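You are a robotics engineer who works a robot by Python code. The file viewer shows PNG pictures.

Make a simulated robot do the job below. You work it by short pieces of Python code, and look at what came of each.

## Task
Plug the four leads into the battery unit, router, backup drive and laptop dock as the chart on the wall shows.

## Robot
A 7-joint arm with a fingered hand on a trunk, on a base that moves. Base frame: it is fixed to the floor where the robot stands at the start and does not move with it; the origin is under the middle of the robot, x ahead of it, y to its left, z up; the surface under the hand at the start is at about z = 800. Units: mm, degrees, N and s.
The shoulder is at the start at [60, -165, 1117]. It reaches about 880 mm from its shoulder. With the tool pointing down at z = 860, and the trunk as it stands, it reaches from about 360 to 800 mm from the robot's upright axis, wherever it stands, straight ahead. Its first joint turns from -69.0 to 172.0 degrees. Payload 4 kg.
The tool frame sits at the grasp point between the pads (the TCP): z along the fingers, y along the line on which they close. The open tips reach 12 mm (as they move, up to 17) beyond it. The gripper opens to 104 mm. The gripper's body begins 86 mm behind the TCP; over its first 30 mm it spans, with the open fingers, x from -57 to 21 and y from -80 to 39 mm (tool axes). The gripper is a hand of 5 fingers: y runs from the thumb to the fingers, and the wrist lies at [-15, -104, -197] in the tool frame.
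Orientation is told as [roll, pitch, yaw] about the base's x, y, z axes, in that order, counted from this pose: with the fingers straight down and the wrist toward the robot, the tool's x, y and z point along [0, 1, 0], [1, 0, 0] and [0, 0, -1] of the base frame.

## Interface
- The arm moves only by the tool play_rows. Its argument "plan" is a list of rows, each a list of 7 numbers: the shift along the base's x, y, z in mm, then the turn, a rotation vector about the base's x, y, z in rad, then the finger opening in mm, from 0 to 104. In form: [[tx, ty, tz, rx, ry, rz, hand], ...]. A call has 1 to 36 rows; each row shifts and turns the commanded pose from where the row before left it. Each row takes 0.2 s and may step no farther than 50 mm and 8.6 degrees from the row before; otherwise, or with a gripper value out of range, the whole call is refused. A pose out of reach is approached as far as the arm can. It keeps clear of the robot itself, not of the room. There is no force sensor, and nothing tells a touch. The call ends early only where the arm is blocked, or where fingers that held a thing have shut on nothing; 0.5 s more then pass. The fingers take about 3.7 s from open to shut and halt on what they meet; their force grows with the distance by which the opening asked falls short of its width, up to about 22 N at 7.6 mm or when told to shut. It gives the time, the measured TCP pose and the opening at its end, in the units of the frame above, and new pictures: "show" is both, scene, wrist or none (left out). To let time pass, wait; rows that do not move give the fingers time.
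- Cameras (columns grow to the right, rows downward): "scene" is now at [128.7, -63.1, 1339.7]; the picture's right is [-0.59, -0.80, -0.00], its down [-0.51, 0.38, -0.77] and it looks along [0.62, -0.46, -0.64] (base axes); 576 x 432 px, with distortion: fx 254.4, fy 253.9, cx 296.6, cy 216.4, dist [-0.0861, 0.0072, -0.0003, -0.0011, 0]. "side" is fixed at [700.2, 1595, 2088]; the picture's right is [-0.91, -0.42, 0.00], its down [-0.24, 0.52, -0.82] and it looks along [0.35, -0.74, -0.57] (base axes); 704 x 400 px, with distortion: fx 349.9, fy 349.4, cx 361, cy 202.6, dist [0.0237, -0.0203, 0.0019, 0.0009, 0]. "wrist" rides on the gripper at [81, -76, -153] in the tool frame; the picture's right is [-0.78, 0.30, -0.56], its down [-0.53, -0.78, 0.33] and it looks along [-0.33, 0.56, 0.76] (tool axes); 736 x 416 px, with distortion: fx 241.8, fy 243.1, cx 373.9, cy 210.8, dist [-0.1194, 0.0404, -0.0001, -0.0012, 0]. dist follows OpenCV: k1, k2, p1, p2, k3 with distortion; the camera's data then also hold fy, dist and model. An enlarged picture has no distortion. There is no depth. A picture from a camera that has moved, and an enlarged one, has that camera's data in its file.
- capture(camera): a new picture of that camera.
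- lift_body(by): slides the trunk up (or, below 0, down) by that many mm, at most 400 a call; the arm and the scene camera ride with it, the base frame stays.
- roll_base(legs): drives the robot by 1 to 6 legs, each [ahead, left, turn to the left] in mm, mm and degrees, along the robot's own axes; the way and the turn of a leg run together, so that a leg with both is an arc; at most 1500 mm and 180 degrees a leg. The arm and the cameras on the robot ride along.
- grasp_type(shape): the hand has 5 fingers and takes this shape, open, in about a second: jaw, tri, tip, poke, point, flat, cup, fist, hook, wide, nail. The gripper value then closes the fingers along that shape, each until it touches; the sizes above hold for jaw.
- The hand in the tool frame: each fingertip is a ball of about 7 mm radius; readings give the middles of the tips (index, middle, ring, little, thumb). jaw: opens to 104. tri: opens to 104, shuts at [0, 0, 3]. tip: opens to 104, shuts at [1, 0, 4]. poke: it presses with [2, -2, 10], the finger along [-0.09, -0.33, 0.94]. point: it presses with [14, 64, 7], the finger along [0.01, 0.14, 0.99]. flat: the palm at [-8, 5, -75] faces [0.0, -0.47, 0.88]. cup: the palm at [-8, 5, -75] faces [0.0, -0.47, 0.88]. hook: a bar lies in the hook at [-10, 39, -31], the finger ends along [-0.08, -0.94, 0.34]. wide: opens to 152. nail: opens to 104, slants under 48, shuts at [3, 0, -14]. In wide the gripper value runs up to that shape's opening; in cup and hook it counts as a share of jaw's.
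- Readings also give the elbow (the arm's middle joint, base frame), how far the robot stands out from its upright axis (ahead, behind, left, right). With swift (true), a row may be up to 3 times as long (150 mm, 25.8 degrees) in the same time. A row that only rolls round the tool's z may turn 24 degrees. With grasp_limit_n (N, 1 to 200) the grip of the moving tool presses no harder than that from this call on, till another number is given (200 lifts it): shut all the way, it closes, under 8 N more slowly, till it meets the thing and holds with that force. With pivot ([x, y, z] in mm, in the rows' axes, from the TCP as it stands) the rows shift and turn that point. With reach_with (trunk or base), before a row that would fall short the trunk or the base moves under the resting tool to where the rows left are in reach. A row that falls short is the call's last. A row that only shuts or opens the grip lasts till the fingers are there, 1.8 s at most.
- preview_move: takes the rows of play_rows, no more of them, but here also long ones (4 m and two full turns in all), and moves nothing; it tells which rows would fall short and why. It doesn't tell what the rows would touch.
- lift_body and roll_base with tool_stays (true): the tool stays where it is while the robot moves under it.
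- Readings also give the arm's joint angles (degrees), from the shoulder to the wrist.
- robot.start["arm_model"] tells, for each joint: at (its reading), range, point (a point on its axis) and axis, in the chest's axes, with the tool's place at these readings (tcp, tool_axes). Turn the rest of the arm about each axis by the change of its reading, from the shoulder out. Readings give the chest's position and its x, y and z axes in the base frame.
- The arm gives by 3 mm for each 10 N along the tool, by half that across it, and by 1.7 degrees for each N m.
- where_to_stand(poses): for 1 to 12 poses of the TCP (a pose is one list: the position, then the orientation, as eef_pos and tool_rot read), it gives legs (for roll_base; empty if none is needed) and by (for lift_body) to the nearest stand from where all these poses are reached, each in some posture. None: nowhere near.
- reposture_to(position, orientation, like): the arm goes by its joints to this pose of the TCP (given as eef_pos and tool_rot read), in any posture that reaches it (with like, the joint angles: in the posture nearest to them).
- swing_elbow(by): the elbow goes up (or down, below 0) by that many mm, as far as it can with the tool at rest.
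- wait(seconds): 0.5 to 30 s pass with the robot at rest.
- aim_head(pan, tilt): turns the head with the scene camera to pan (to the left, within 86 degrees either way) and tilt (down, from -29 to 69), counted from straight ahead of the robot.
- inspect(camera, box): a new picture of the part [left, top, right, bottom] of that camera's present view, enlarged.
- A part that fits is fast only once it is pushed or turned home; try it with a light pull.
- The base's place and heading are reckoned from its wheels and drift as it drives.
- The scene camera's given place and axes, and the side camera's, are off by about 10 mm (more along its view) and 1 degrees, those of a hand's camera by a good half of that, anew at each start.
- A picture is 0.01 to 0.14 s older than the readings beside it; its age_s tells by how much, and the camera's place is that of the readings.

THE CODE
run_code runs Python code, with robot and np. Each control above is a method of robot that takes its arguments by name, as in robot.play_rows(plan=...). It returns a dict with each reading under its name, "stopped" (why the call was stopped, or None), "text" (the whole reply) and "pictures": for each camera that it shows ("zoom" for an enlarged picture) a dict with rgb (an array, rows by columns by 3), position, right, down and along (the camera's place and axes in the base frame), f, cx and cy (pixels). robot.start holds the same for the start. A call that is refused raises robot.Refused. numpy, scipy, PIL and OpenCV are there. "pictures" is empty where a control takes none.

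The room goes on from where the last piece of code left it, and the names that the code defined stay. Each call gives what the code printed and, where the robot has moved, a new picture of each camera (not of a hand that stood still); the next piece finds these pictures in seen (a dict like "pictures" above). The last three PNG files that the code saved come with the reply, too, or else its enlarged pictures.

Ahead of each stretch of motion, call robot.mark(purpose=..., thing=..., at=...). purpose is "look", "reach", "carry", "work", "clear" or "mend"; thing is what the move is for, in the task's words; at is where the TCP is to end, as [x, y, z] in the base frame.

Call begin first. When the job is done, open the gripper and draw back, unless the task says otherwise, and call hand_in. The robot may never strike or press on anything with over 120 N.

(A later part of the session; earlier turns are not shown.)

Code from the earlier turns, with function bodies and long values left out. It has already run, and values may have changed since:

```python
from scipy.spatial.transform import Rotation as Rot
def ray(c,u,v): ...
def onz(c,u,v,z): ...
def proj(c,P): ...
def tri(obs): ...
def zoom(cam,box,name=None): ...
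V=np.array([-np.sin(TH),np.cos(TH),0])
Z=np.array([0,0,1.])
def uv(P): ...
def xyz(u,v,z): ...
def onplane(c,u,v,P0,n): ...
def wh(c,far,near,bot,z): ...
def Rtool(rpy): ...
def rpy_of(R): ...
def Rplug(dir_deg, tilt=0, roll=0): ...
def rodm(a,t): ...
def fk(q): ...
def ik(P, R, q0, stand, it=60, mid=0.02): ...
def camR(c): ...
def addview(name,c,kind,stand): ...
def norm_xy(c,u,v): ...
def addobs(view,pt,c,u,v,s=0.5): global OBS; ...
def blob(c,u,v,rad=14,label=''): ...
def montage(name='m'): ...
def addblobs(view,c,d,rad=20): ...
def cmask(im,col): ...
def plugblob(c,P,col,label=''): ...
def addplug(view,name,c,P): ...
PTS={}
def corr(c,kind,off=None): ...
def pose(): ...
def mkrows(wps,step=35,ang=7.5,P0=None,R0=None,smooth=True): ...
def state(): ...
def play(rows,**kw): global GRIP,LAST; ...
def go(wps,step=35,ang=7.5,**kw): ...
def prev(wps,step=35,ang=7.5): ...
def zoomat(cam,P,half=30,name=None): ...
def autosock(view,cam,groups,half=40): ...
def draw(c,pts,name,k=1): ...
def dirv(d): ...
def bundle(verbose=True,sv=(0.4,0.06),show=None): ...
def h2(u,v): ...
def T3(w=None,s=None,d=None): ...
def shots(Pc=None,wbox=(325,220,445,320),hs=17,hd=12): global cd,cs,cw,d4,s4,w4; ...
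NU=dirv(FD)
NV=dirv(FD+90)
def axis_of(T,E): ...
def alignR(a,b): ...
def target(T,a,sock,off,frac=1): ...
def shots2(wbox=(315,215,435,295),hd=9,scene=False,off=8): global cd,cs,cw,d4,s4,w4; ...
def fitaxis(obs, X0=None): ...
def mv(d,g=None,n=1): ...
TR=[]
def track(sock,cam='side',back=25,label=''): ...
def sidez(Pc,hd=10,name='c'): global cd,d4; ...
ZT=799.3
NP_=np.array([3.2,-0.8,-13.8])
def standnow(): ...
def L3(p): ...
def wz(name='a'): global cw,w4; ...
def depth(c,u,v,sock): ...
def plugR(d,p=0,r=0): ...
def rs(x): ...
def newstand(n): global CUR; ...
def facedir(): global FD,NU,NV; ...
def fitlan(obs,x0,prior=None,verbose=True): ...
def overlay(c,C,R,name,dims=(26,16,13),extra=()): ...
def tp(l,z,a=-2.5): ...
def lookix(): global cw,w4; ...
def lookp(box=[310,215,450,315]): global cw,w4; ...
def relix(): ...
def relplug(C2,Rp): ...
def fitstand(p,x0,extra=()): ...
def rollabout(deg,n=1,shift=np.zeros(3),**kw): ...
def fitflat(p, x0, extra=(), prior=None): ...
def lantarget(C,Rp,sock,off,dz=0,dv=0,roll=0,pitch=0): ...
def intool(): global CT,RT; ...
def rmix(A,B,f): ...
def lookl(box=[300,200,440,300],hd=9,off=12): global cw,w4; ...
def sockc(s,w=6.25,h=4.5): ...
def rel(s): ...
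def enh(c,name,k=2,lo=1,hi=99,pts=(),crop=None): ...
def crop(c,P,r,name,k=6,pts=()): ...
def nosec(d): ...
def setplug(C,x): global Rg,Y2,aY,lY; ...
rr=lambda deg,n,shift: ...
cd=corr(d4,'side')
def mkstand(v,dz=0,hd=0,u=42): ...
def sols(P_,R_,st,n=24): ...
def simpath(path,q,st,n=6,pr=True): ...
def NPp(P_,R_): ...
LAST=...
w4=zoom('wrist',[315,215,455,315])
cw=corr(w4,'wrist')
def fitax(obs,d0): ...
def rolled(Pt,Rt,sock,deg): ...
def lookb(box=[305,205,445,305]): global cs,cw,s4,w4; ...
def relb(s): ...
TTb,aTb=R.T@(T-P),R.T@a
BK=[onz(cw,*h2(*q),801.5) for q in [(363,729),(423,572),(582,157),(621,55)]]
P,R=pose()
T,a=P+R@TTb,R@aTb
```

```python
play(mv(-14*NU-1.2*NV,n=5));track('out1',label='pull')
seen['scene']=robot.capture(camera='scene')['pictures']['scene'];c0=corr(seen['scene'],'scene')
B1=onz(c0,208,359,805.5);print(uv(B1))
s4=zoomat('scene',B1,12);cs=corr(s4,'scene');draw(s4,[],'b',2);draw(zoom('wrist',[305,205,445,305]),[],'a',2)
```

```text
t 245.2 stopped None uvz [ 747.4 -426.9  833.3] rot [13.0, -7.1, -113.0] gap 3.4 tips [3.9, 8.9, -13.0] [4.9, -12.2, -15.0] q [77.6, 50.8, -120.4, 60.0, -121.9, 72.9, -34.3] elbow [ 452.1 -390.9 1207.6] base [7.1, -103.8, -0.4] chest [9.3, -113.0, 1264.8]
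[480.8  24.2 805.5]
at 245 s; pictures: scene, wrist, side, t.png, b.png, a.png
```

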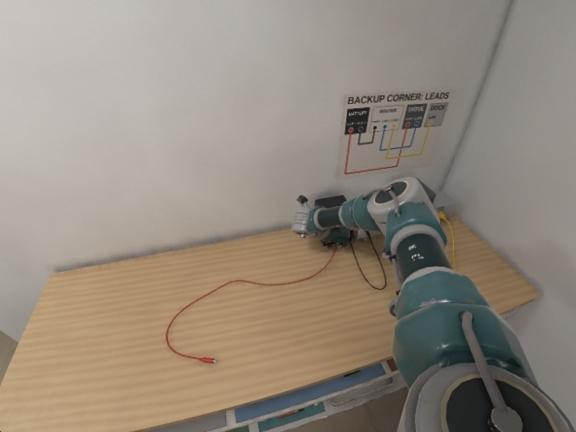

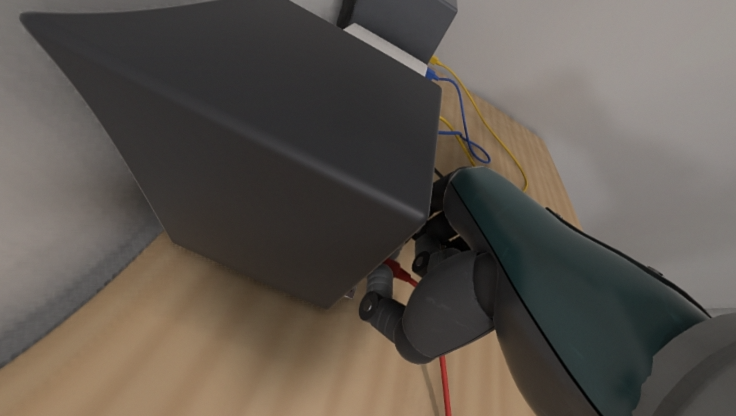

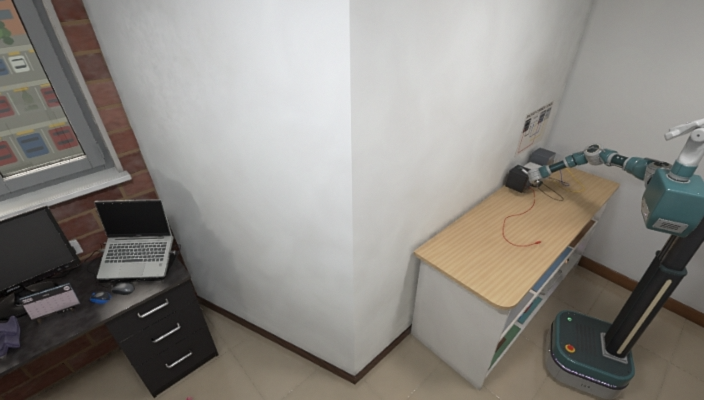

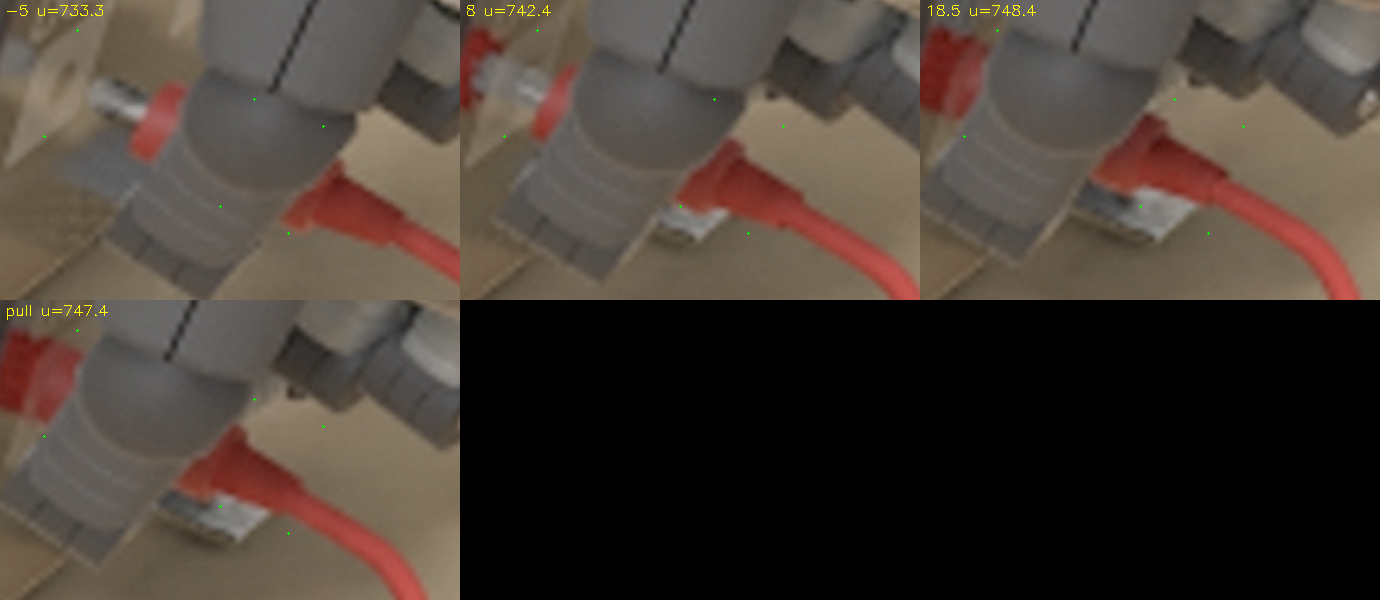

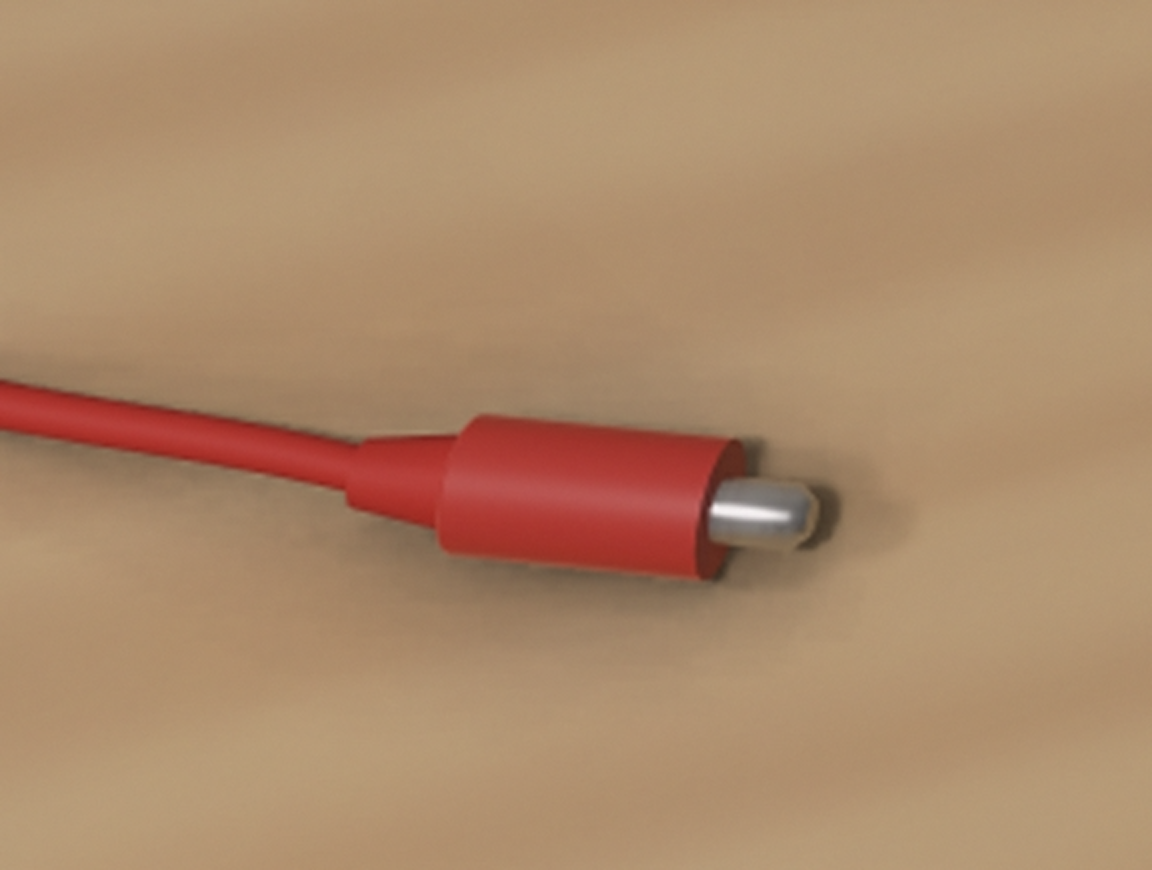

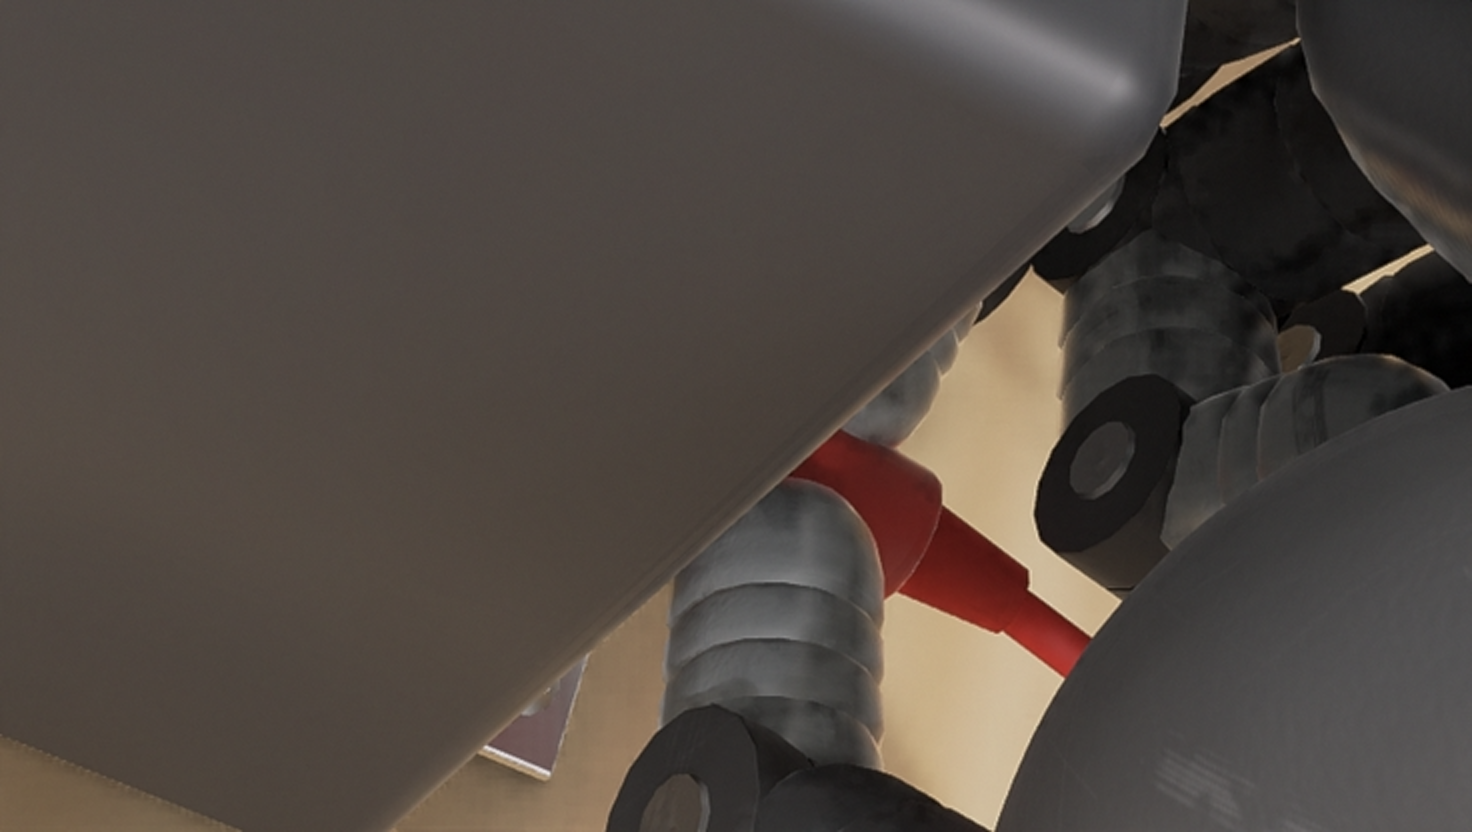

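```python
t_,b_=[onz(cs,*h2(*q),805.5) for q in [(812,519),(357,474)]];aR=(t_-b_)/np.linalg.norm(t_-b_);Cr2=(t_+b_)/2+0.6*aR;d_=uv(aR);dr=np.degrees(np.arctan2(d_[1],d_[0]));print(uv(Cr2),dr,np.linalg.norm(t_-b_))
Rr=Rplug(dr,22);Pp=(Cr2-2.0*aR)*[1,1,0]+(ZT+8.3)*Z
P,R=pose()
robot.mark(purpose='clear',thing='red lead at battery OUT 1',at=L3(P-50*NU+55*Z))
play(mv(3.5*NU,22)+mv(0*NU,22)+mv(0*NU,22))
P,R=pose()
wps=[(P-7*NU+16*Z,R,22,12),(P-50*NU+55*Z+15*NV,R,22),NPp(xyz(620,-300,910),Rplug(-25,18,3)),NPp(xyz(540,-120,900),Rplug(-72,18,6)),NPp(Pp+62*Z-15*V,Rr),(*NPp(Pp+30*Z,Rr),22,14)]
rows=mkrows(wps,38,7);t=robot.preview_move(plan=rows)['text'];print(t)
if 'every row' in t and LAST['finger_gap']>17:
    robot.mark(purpose='reach',thing='red lead, second plug',at=L3(NPp(Pp,Rr)[0]))
    go(wps,38,7);C=Cr2;lookp([310,225,450,325]);zz=zoomat('side',xyz(720,-560,840),16);draw(zz,[],'c',2)
```

```text
[476.9  23.3 805.5] -111.63785504427652 45.39752093427818
t 246.2 stopped None uvz [ 744.9 -428.3  833. ] rot [12.7, -7.2, -113.2] gap 22.9 tips [1.5, 18.1, -13.3] [3.9, -20.9, -14.8] q [77.4, 50.5, -120.3, 59.2, -121.5, 72.9, -34.8] elbow [ 450.8 -393.  1205.5] base [6.6, -103.6, -0.5] chest [9.2, -111.0, 1264.5]
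every row is in reach
fingertips at the last pose, as now bent (base frame): [[443.0, -133.0, 838.0], [476.0, -129.0, 871.0], [490.0, -117.0, 873.0], [499.0, -107.0, 874.0], [471.0, -160.0, 840.0]]
t 251.4 stopped None uvz [476.4  23.5 824.9] rot [22.1, -0.1, 137.6] gap 22.0 tips [2.1, 17.6, -13.7] [2.8, -19.0, -14.8] q [65.5, 15.7, -94.3, 57.4, -68.9, 91.8, 88.5] elbow [ 461.3 -196.9 1127.7] base [6.8, -103.7, -0.5] chest [8.8, -109.0, 1265.1]
 err [0.34 0.11 1.29] [-0.06  0.13 -0.06]
at 251 s; pictures: scene, wrist, side, a.png, c.png
```

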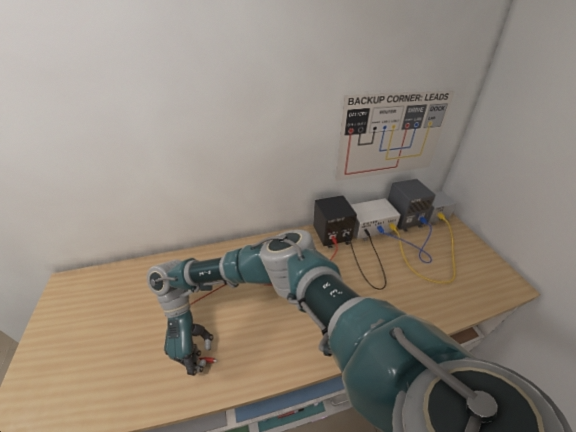

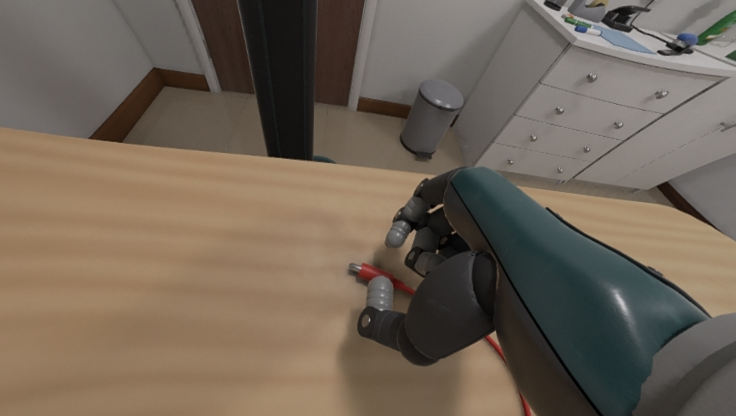

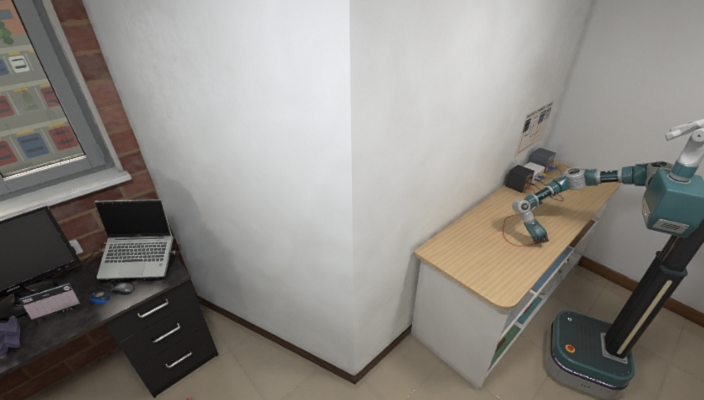

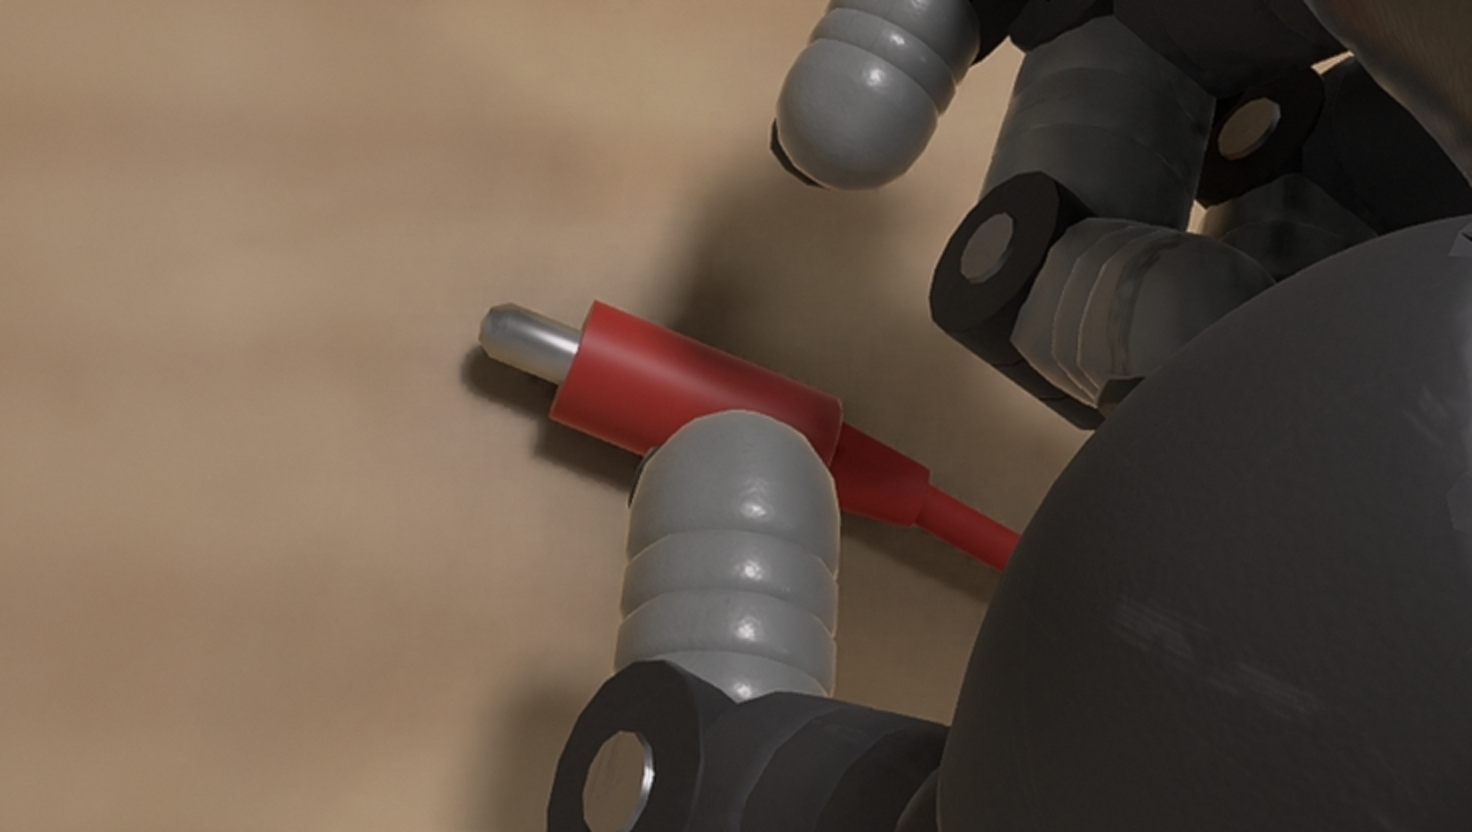

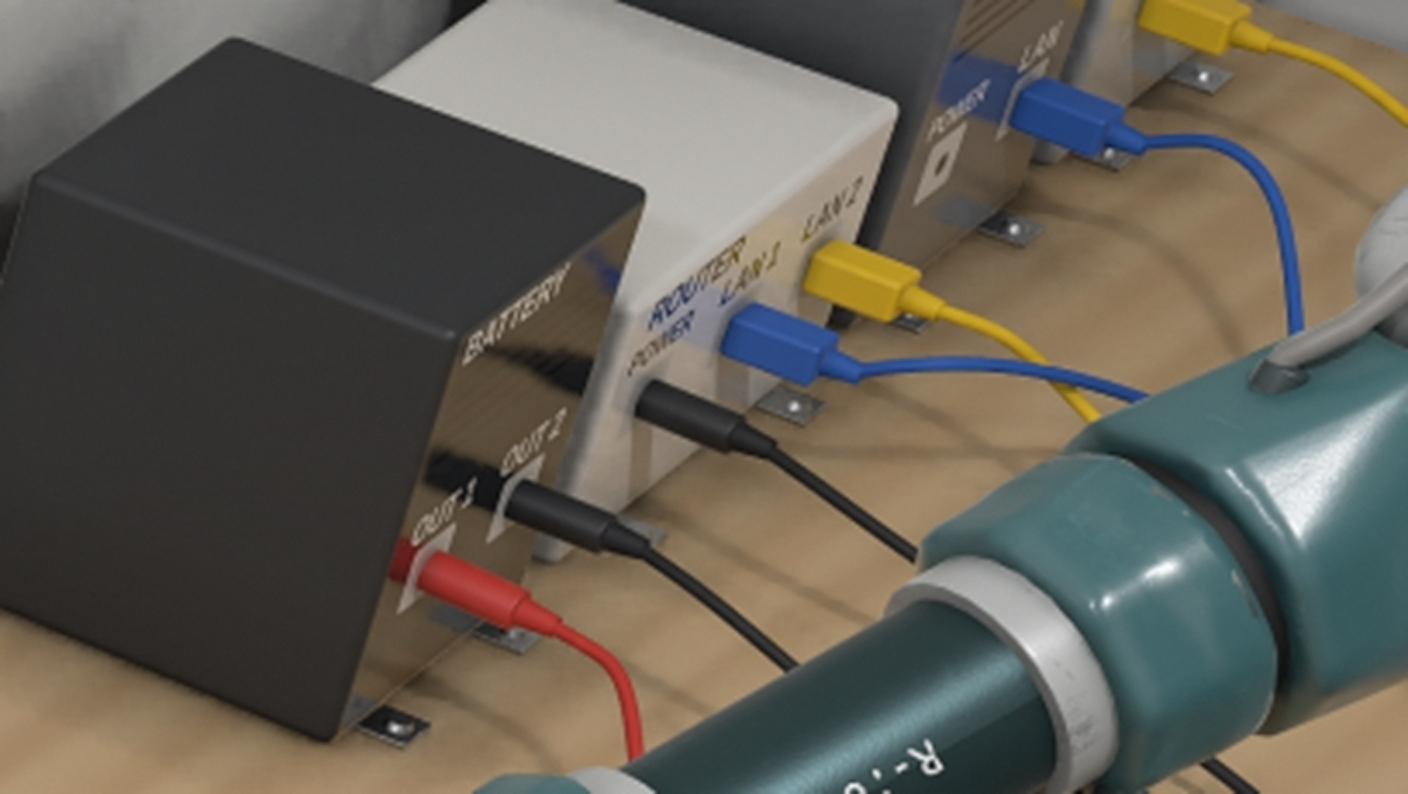

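```python
t_,b_=[onz(cw,*h2(*q),805.5) for q in [(482,324),(921,498)]];aR=(t_-b_)/np.linalg.norm(t_-b_);Cw=(t_+b_)/2+0.6*aR;d_=uv(aR);dr=np.degrees(np.arctan2(d_[1],d_[0]));print(uv(Cw),dr,np.linalg.norm(t_-b_),uv(Cr2))
Cw=(Cw+Cr2)/2
Rr=Rplug(dr,22);Pp=(Cw-2.5*aR)*[1,1,0]+(ZT+7.8)*Z
assert np.linalg.norm(Cw-Cr2)<3
go([(*NPp(Pp+10*Z,Rr),22,10),(*NPp(Pp,Rr),22,4)])
P,R=pose();npz=(P+R@NP_)[2];print('NP',uv(P+R@NP_))
w4=zoom('wrist',[315,215,455,315]);draw(w4,[],'c',2)
if npz<809.6:
    play(mv(0*Z,0)+mv(0*Z,0),grasp_limit_n=8)
    robot.mark(purpose='carry',thing='red lead, second plug, to drive POWER',at=L3(PTS['dpow']-35*NU-13*Z))
    play(mv(4*Z)+mv(8*Z)+mv(8*Z)+mv(8*Z))
P,R=pose()
s4=zoomat('scene',P+R@NP_,16);cs=corr(s4,'scene');draw(s4,[],'b',2)
w4=zoom('wrist',[315,215,455,315]);cw=corr(w4,'wrist');draw(w4,[],'a',2)
```

```text
[476.7  24.  805.5] -111.43895274449032 45.62853834379369 [476.9  23.3 805.5]
t 253.3 stopped None uvz [477.1  23.9 794.5] rot [22.1, -0.1, 138.1] gap 22.0 tips [2.1, 17.6, -13.7] [2.8, -19.0, -14.8] q [63.0, 12.7, -95.2, 50.8, -70.1, 90.8, 84.1] elbow [ 457.1 -178.5 1112.8] base [6.8, -103.7, -0.5] chest [8.5, -109.1, 1265.2]
 err [ 0.88 -0.35  1.39] [-0.06  0.13  0.24]
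NP [478.6  25.6 808.5]
t 255.0 stopped None uvz [476.6  24.  794. ] rot [22.1, -0.2, 138.1] gap 7.6 tips [3.9, 9.2, -14.0] [3.4, -13.6, -15.4] q [62.9, 12.6, -95.2, 50.8, -70.1, 90.8, 84.0] elbow [ 455.4 -182.6 1110.3] base [6.7, -103.7, -0.5] chest [8.7, -109.0, 1265.1]
t 256.3 stopped None uvz [476.9  24.6 821.9] rot [22.1, -0.1, 138.1] gap 7.3 tips [3.4, 9.3, -14.8] [3.4, -13.6, -15.4] q [65.2, 15.2, -94.5, 56.6, -69.2, 91.8, 87.7] elbow [ 463.5 -192.2 1126.4] base [6.8, -103.7, -0.4] chest [8.7, -109.0, 1265.1]
at 256 s; pictures: scene, wrist, side, c.png, b.png, a.png
```

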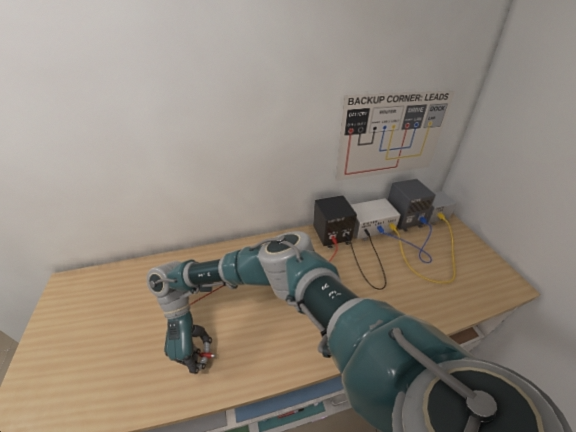

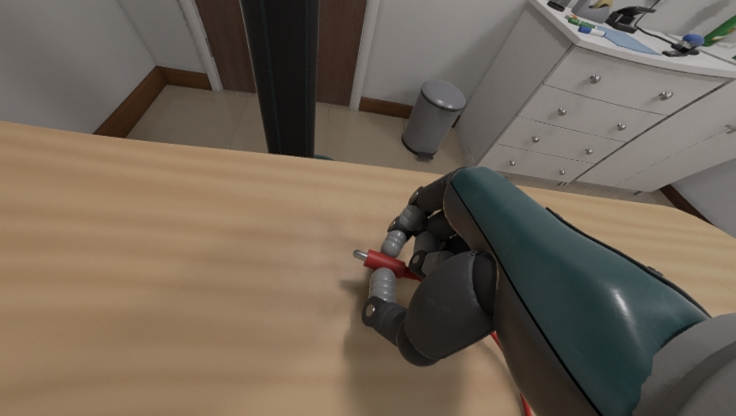

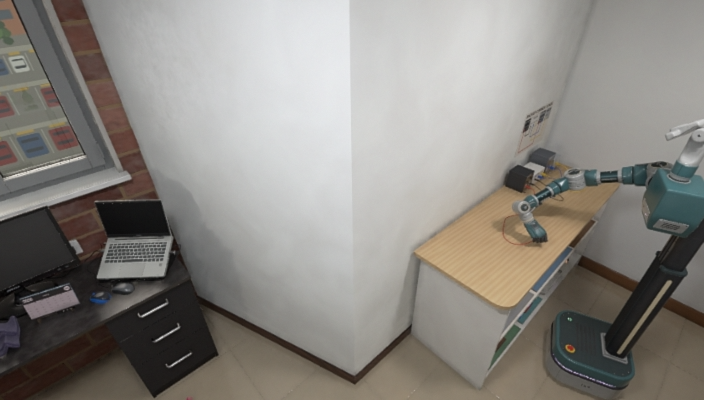

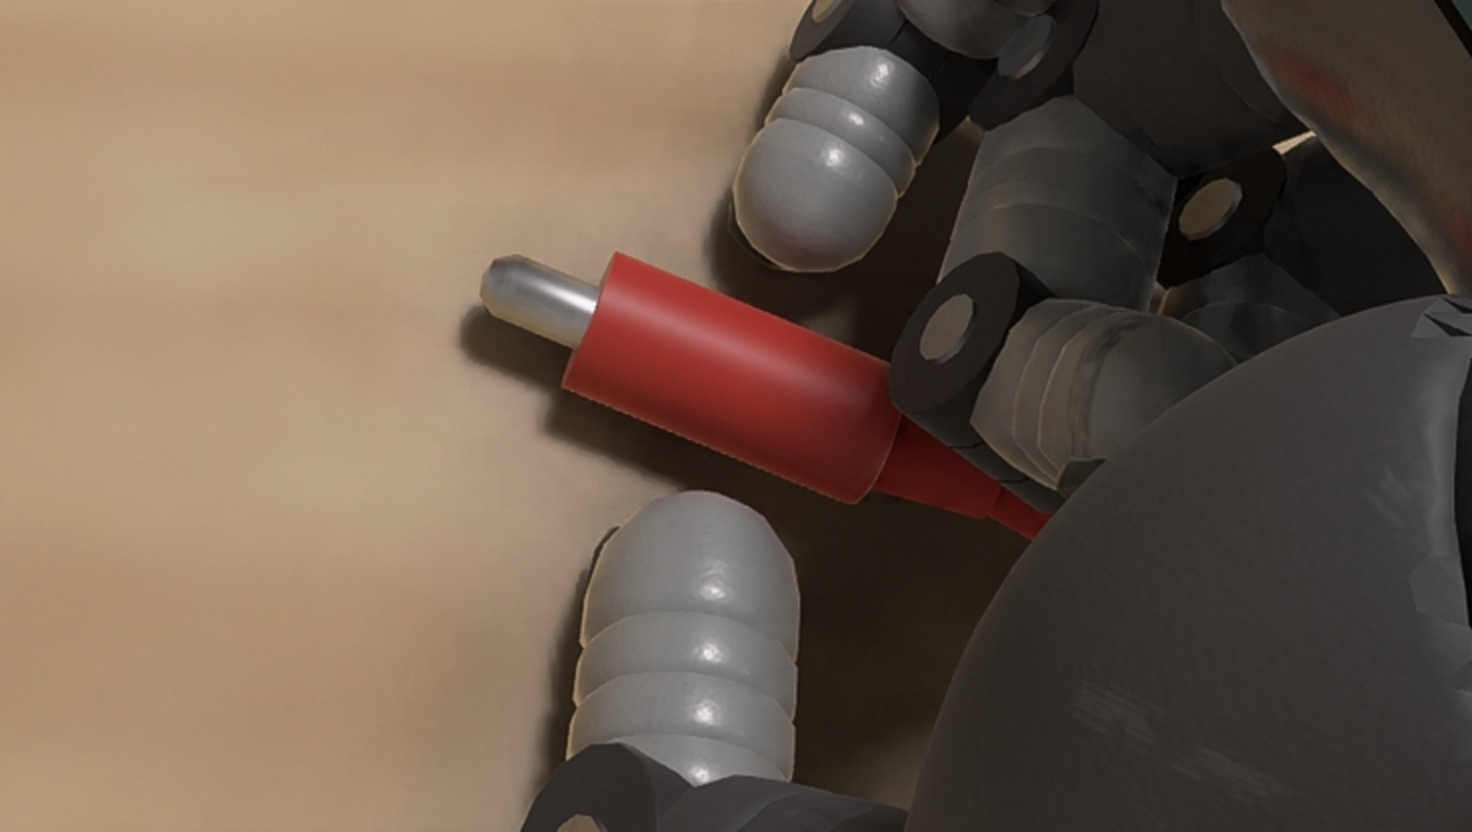

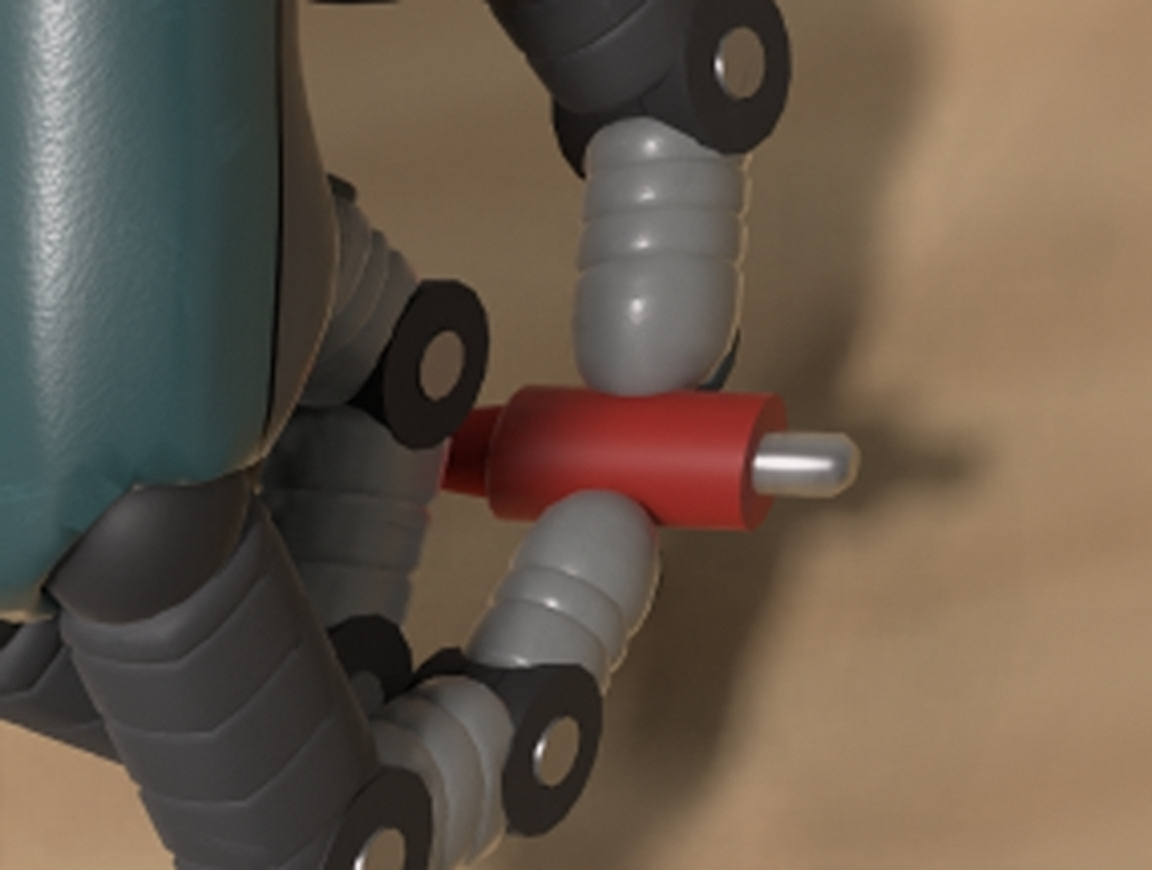

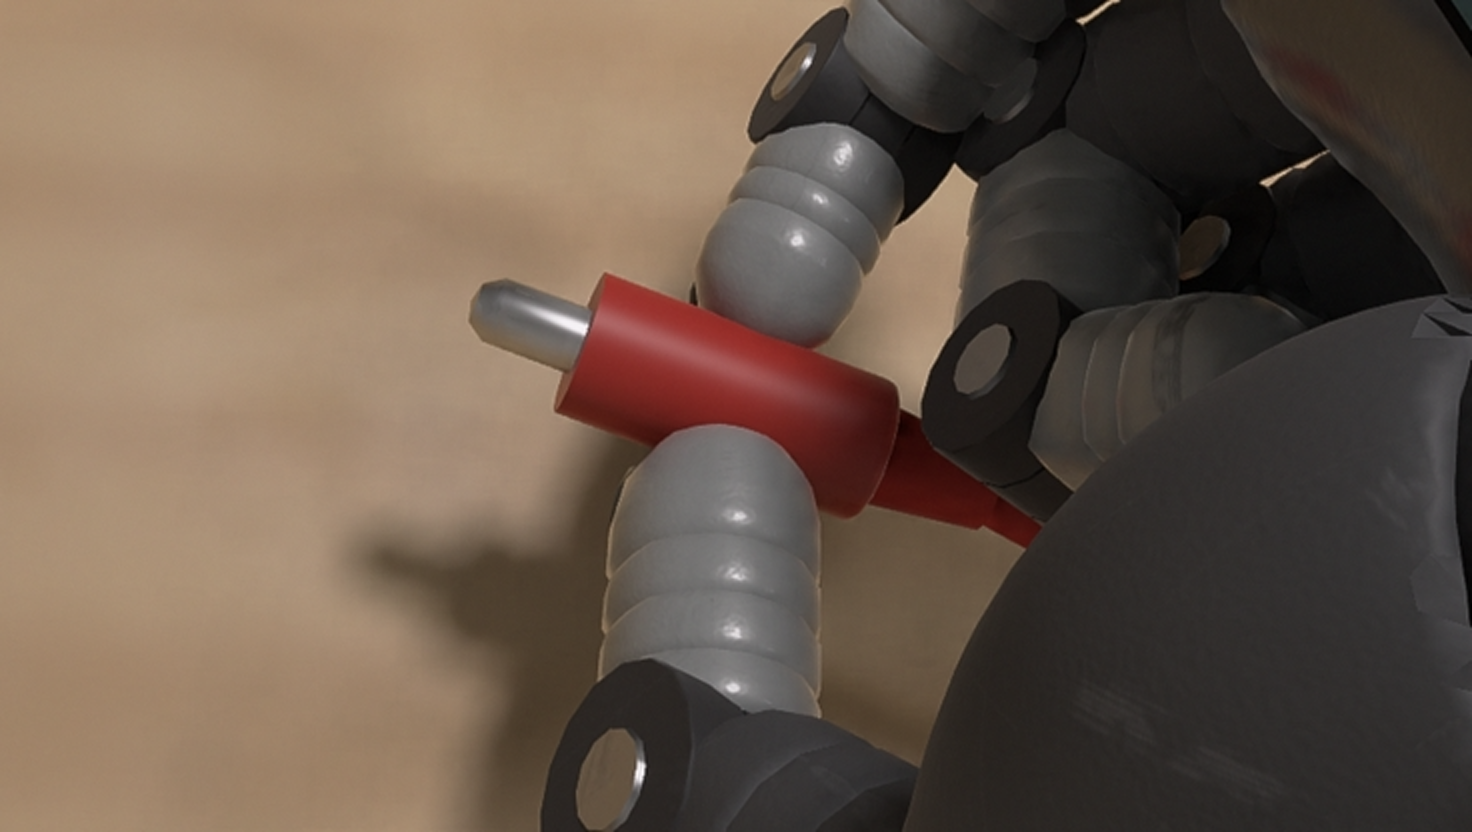

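```python
T,a=fitax([(cw,0,472,301,3),(cw,9,580,342,3),(cw,45.2,990,503,4),(cs,0,852,464,4),(cs,9,765,462,4),(cs,35,505,452,6)],-110)
P,R=pose();TTb,aTb=R.T@(T-P),R.T@a
wps=[(*NPp(xyz(485,-15,855),Rplug(-103,22,2)),None,22),NPp(xyz(510,-120,865),Rplug(-78,22,4))]
rows=mkrows(wps,28,6);t=robot.preview_move(plan=rows)['text'];print(t)
assert 'every row' in t
go(wps,28,6,grasp_limit_n=15)
d=-280*V;d=Rot.from_euler('z',-LAST['robot x, y, heading'][2],degrees=True).apply(d)
LAST=robot.roll_base(legs=[[float(d[0]),float(d[1]),0]]);state()
seen['scene']=LAST['pictures']['scene'];lookb([315,215,455,315])
```

```text
tip [470.4   2.5 834.5] dir,pitch [-109.8    0.9] sd [0.2 0.2 0.4 0.6 1.2] res [ 0.6  0.4 -1.1 -0.  -0.9 -0.7 -0.8  0.4 -1.2 -0.3  0.  -0.9] in tool [26.  -1.9 -3.1] [0.932, -0.024, 0.362]
every row is in reach
fingertips at the last pose, as now bent (base frame): [[424.0, -292.0, 863.0], [439.0, -268.0, 898.0], [444.0, -250.0, 899.0], [447.0, -237.0, 899.0], [446.0, -295.0, 866.0]]
t 258.5 stopped None uvz [ 510.3 -121.9  851.7] rot [22.1, 4.1, 171.2] gap 5.4 tips [3.9, 7.9, -12.8] [3.4, -13.6, -15.4] q [71.9, 32.6, -102.4, 81.4, -82.9, 99.5, 67.4] elbow [ 476.7 -288.  1171.1] base [6.8, -103.7, -0.4] chest [8.5, -109.9, 1265.6]
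 err [-0.31  0.24  0.72] [-0.08 -0.12 -0.11]
t 260.6 stopped None uvz [ 510.1 -405.4  850.9] rot [21.9, 3.9, 171.0] gap 5.4 tips [3.9, 7.9, -12.8] [3.4, -13.6, -15.4] q [71.9, 32.3, -102.4, 81.2, -82.7, 99.6, 67.4] elbow [ 480.3 -569.5 1169.9] base [-94.0, -370.1, -0.7] chest [-93.0, -377.5, 1265.5]
at 261 s; pictures: scene, wrist, side, a.png, b.png, c.png
```

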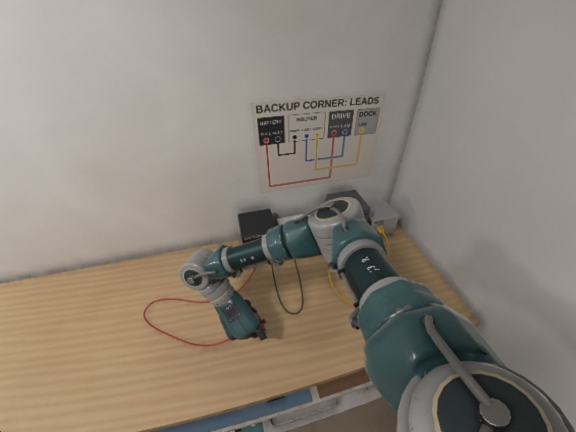

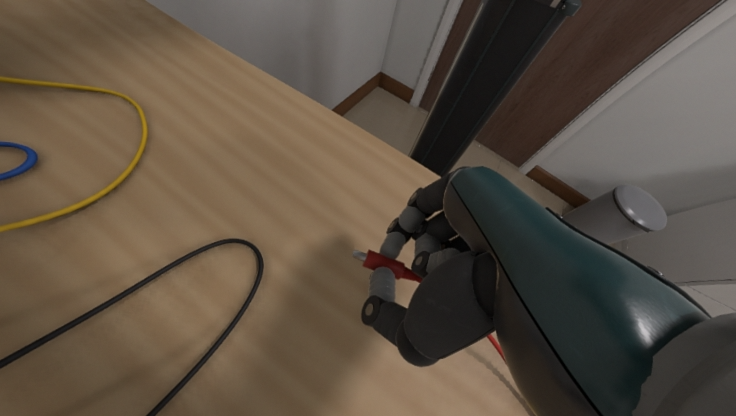

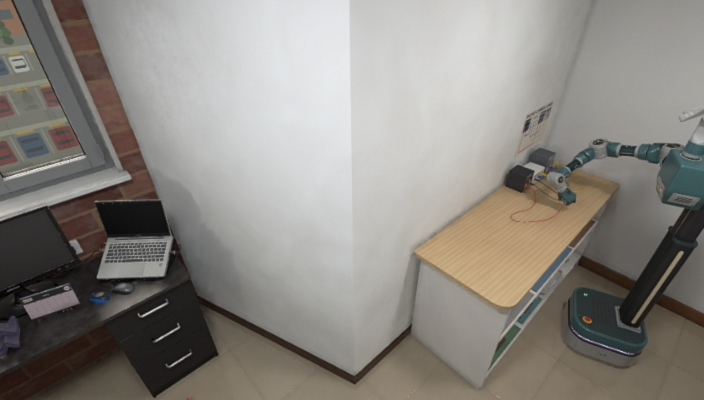

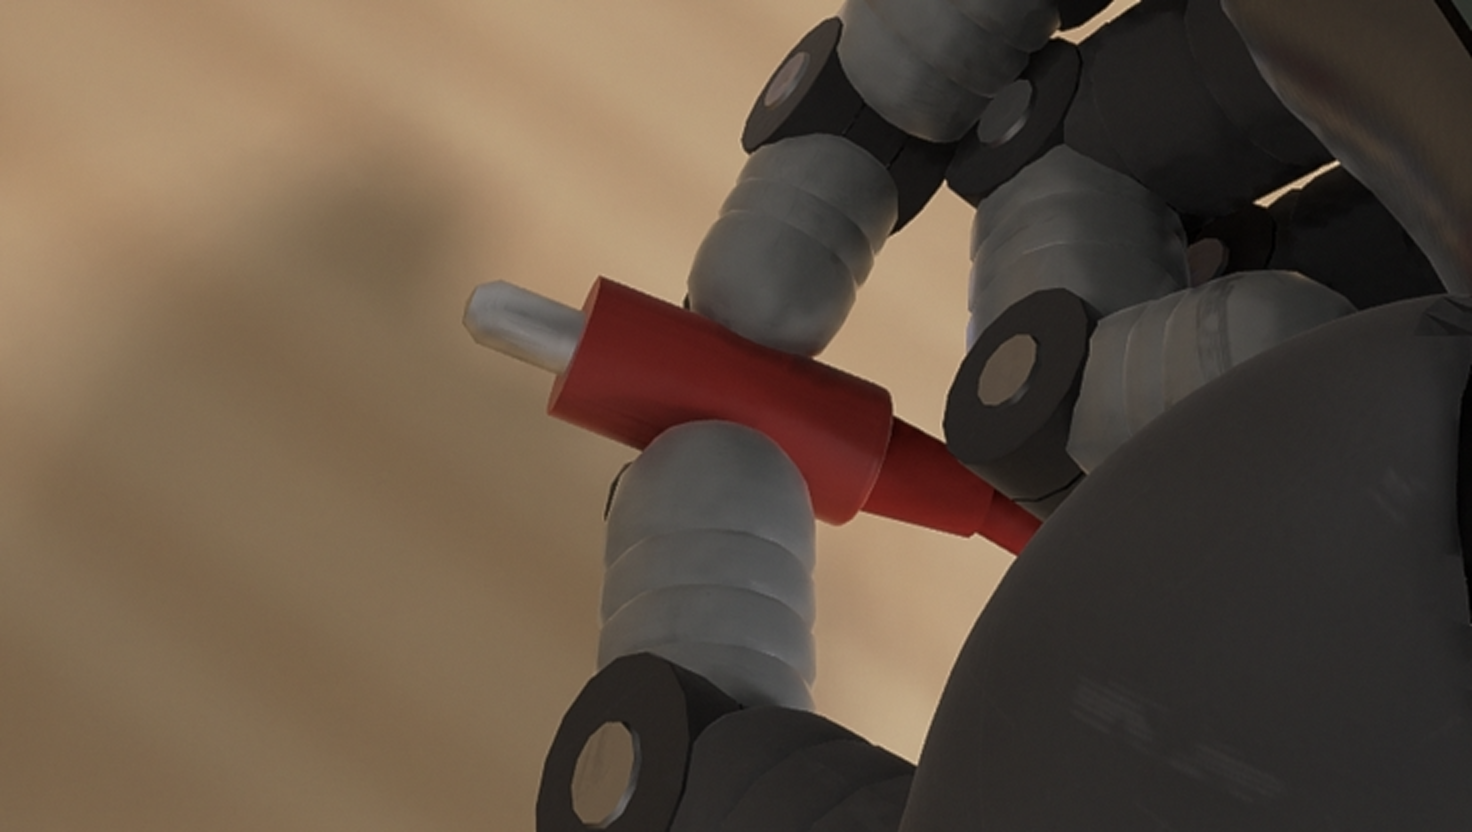

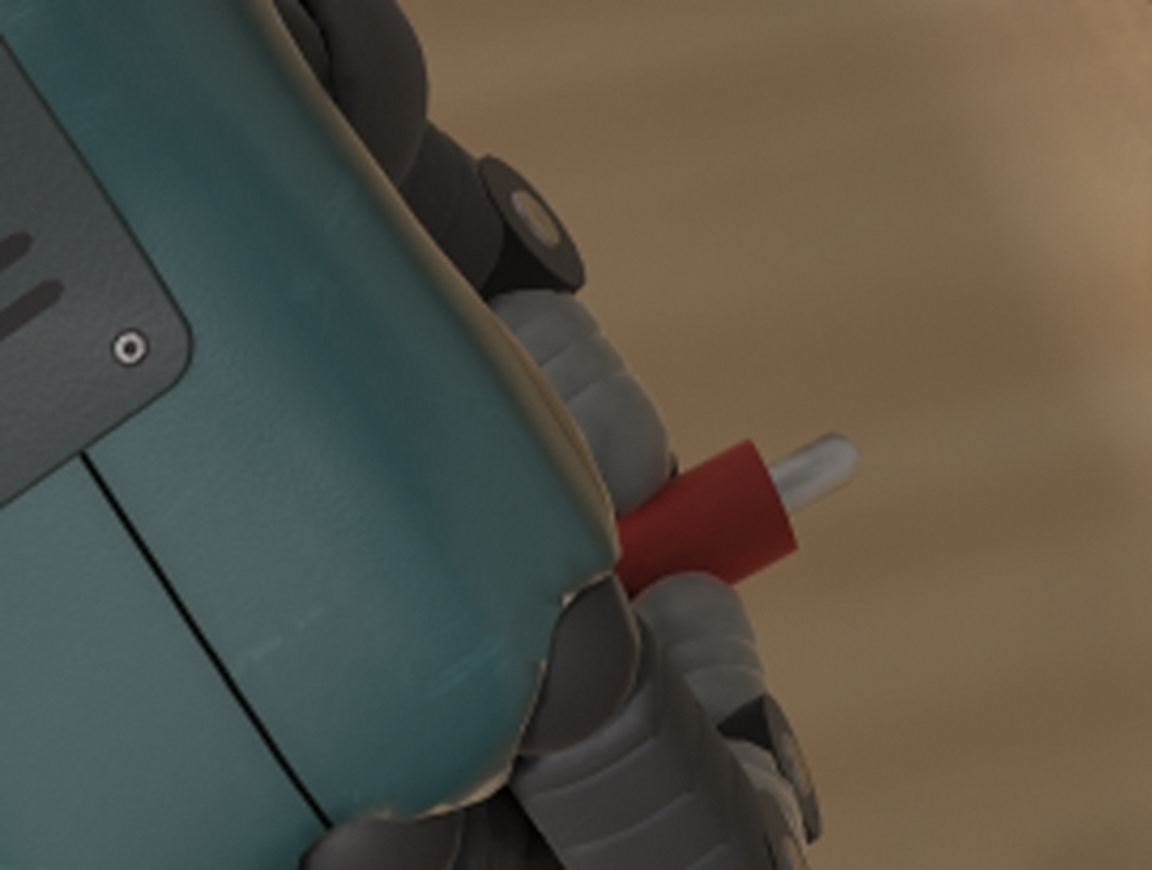

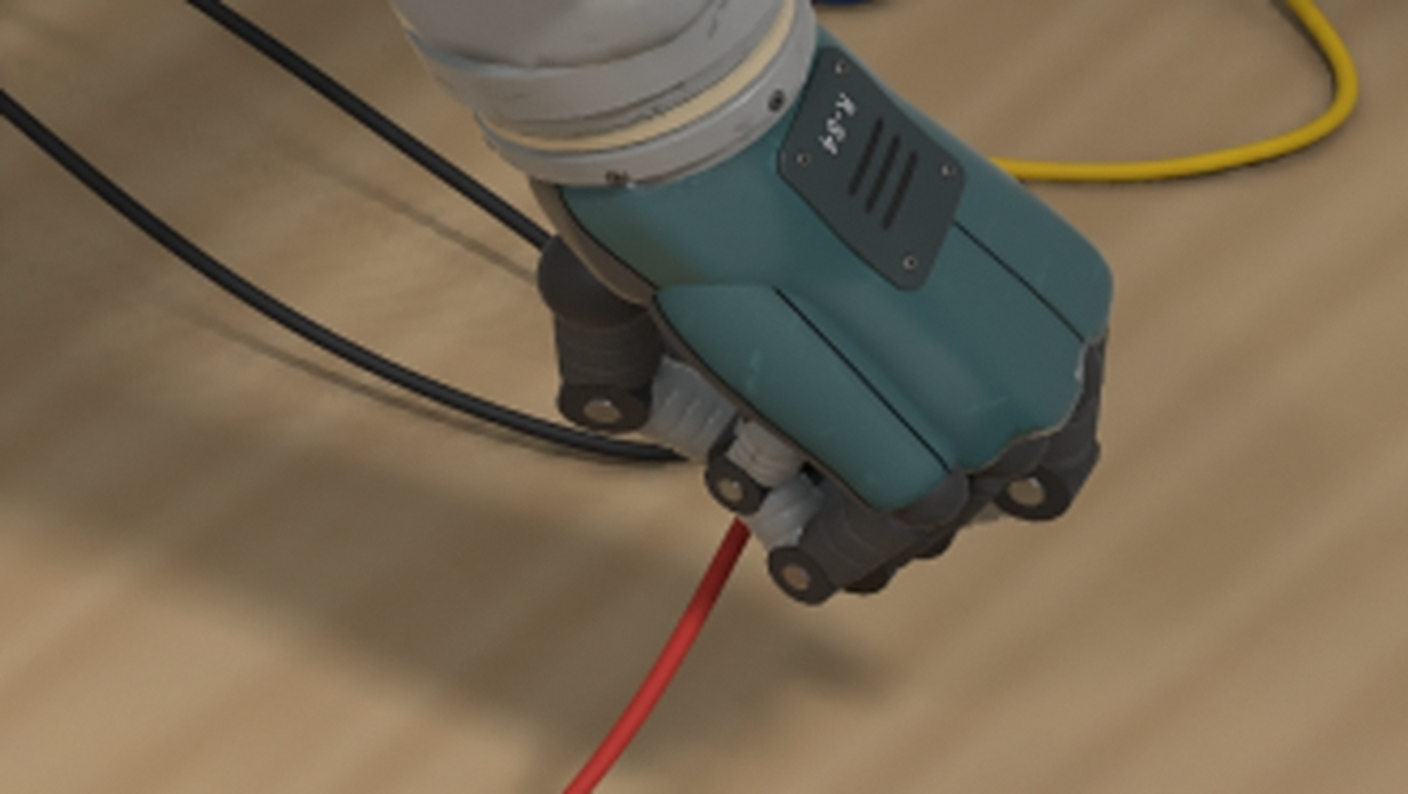

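```python
print({k:uv(v).round().tolist() for k,v in PTS.items()})
cp=[k for k in PTS if k[0]=='c']
zc=zoomat('scene',np.mean([PTS[k] for k in cp],0),42);draw(corr(zc,'scene'),[PTS[k] for k in cp],'b',2)
```

```text
{'b1': [470.0, -409.0, 809.0], 'b2': [431.0, -397.0, 809.0], 'c1': [906.0, -519.0, 1168.0], 'c3': [905.0, -607.0, 1168.0], 'c4': [905.0, -645.0, 1168.0], 'c6': [905.0, -737.0, 1167.0], 'c7': [905.0, -776.0, 1167.0], 'dlan': [759.0, -801.0, 846.0], 'dock': [758.0, -890.0, 846.0], 'k1': [528.0, -619.0, 813.0], 'k2': [495.0, -597.0, 812.0], 'lan1': [761.0, -611.0, 846.0], 'lan2': [760.0, -663.0, 846.0], 'out1': [763.0, -426.0, 846.0], 'out2': [763.0, -477.0, 846.0], 'r1': [518.0, -2.0, 808.0], 'r2': [486.0, 21.0, 808.0], 'rpow': [762.0, -555.0, 846.0], 'y1': [612.0, -302.0, 808.0], 'y2': [584.0, -330.0, 808.0], 'dpow': [759.0, -746.0, 846.0], 'f0': [491.0, -276.0, 1078.0], 'f2': [547.0, -623.0, 894.0], 'k1t': [547.0, -592.0, 805.0], 'k2t': [514.0, -570.0, 805.0], 'f3': [551.0, -620.0, 823.0], 't2': [513.0, -599.0, 894.0], 't3': [518.0, -596.0, 821.0], 'f4': [544.0, -625.0, 851.0], 't4': [513.0, -604.0, 851.0]}
at 261 s; pictures: b.png
```

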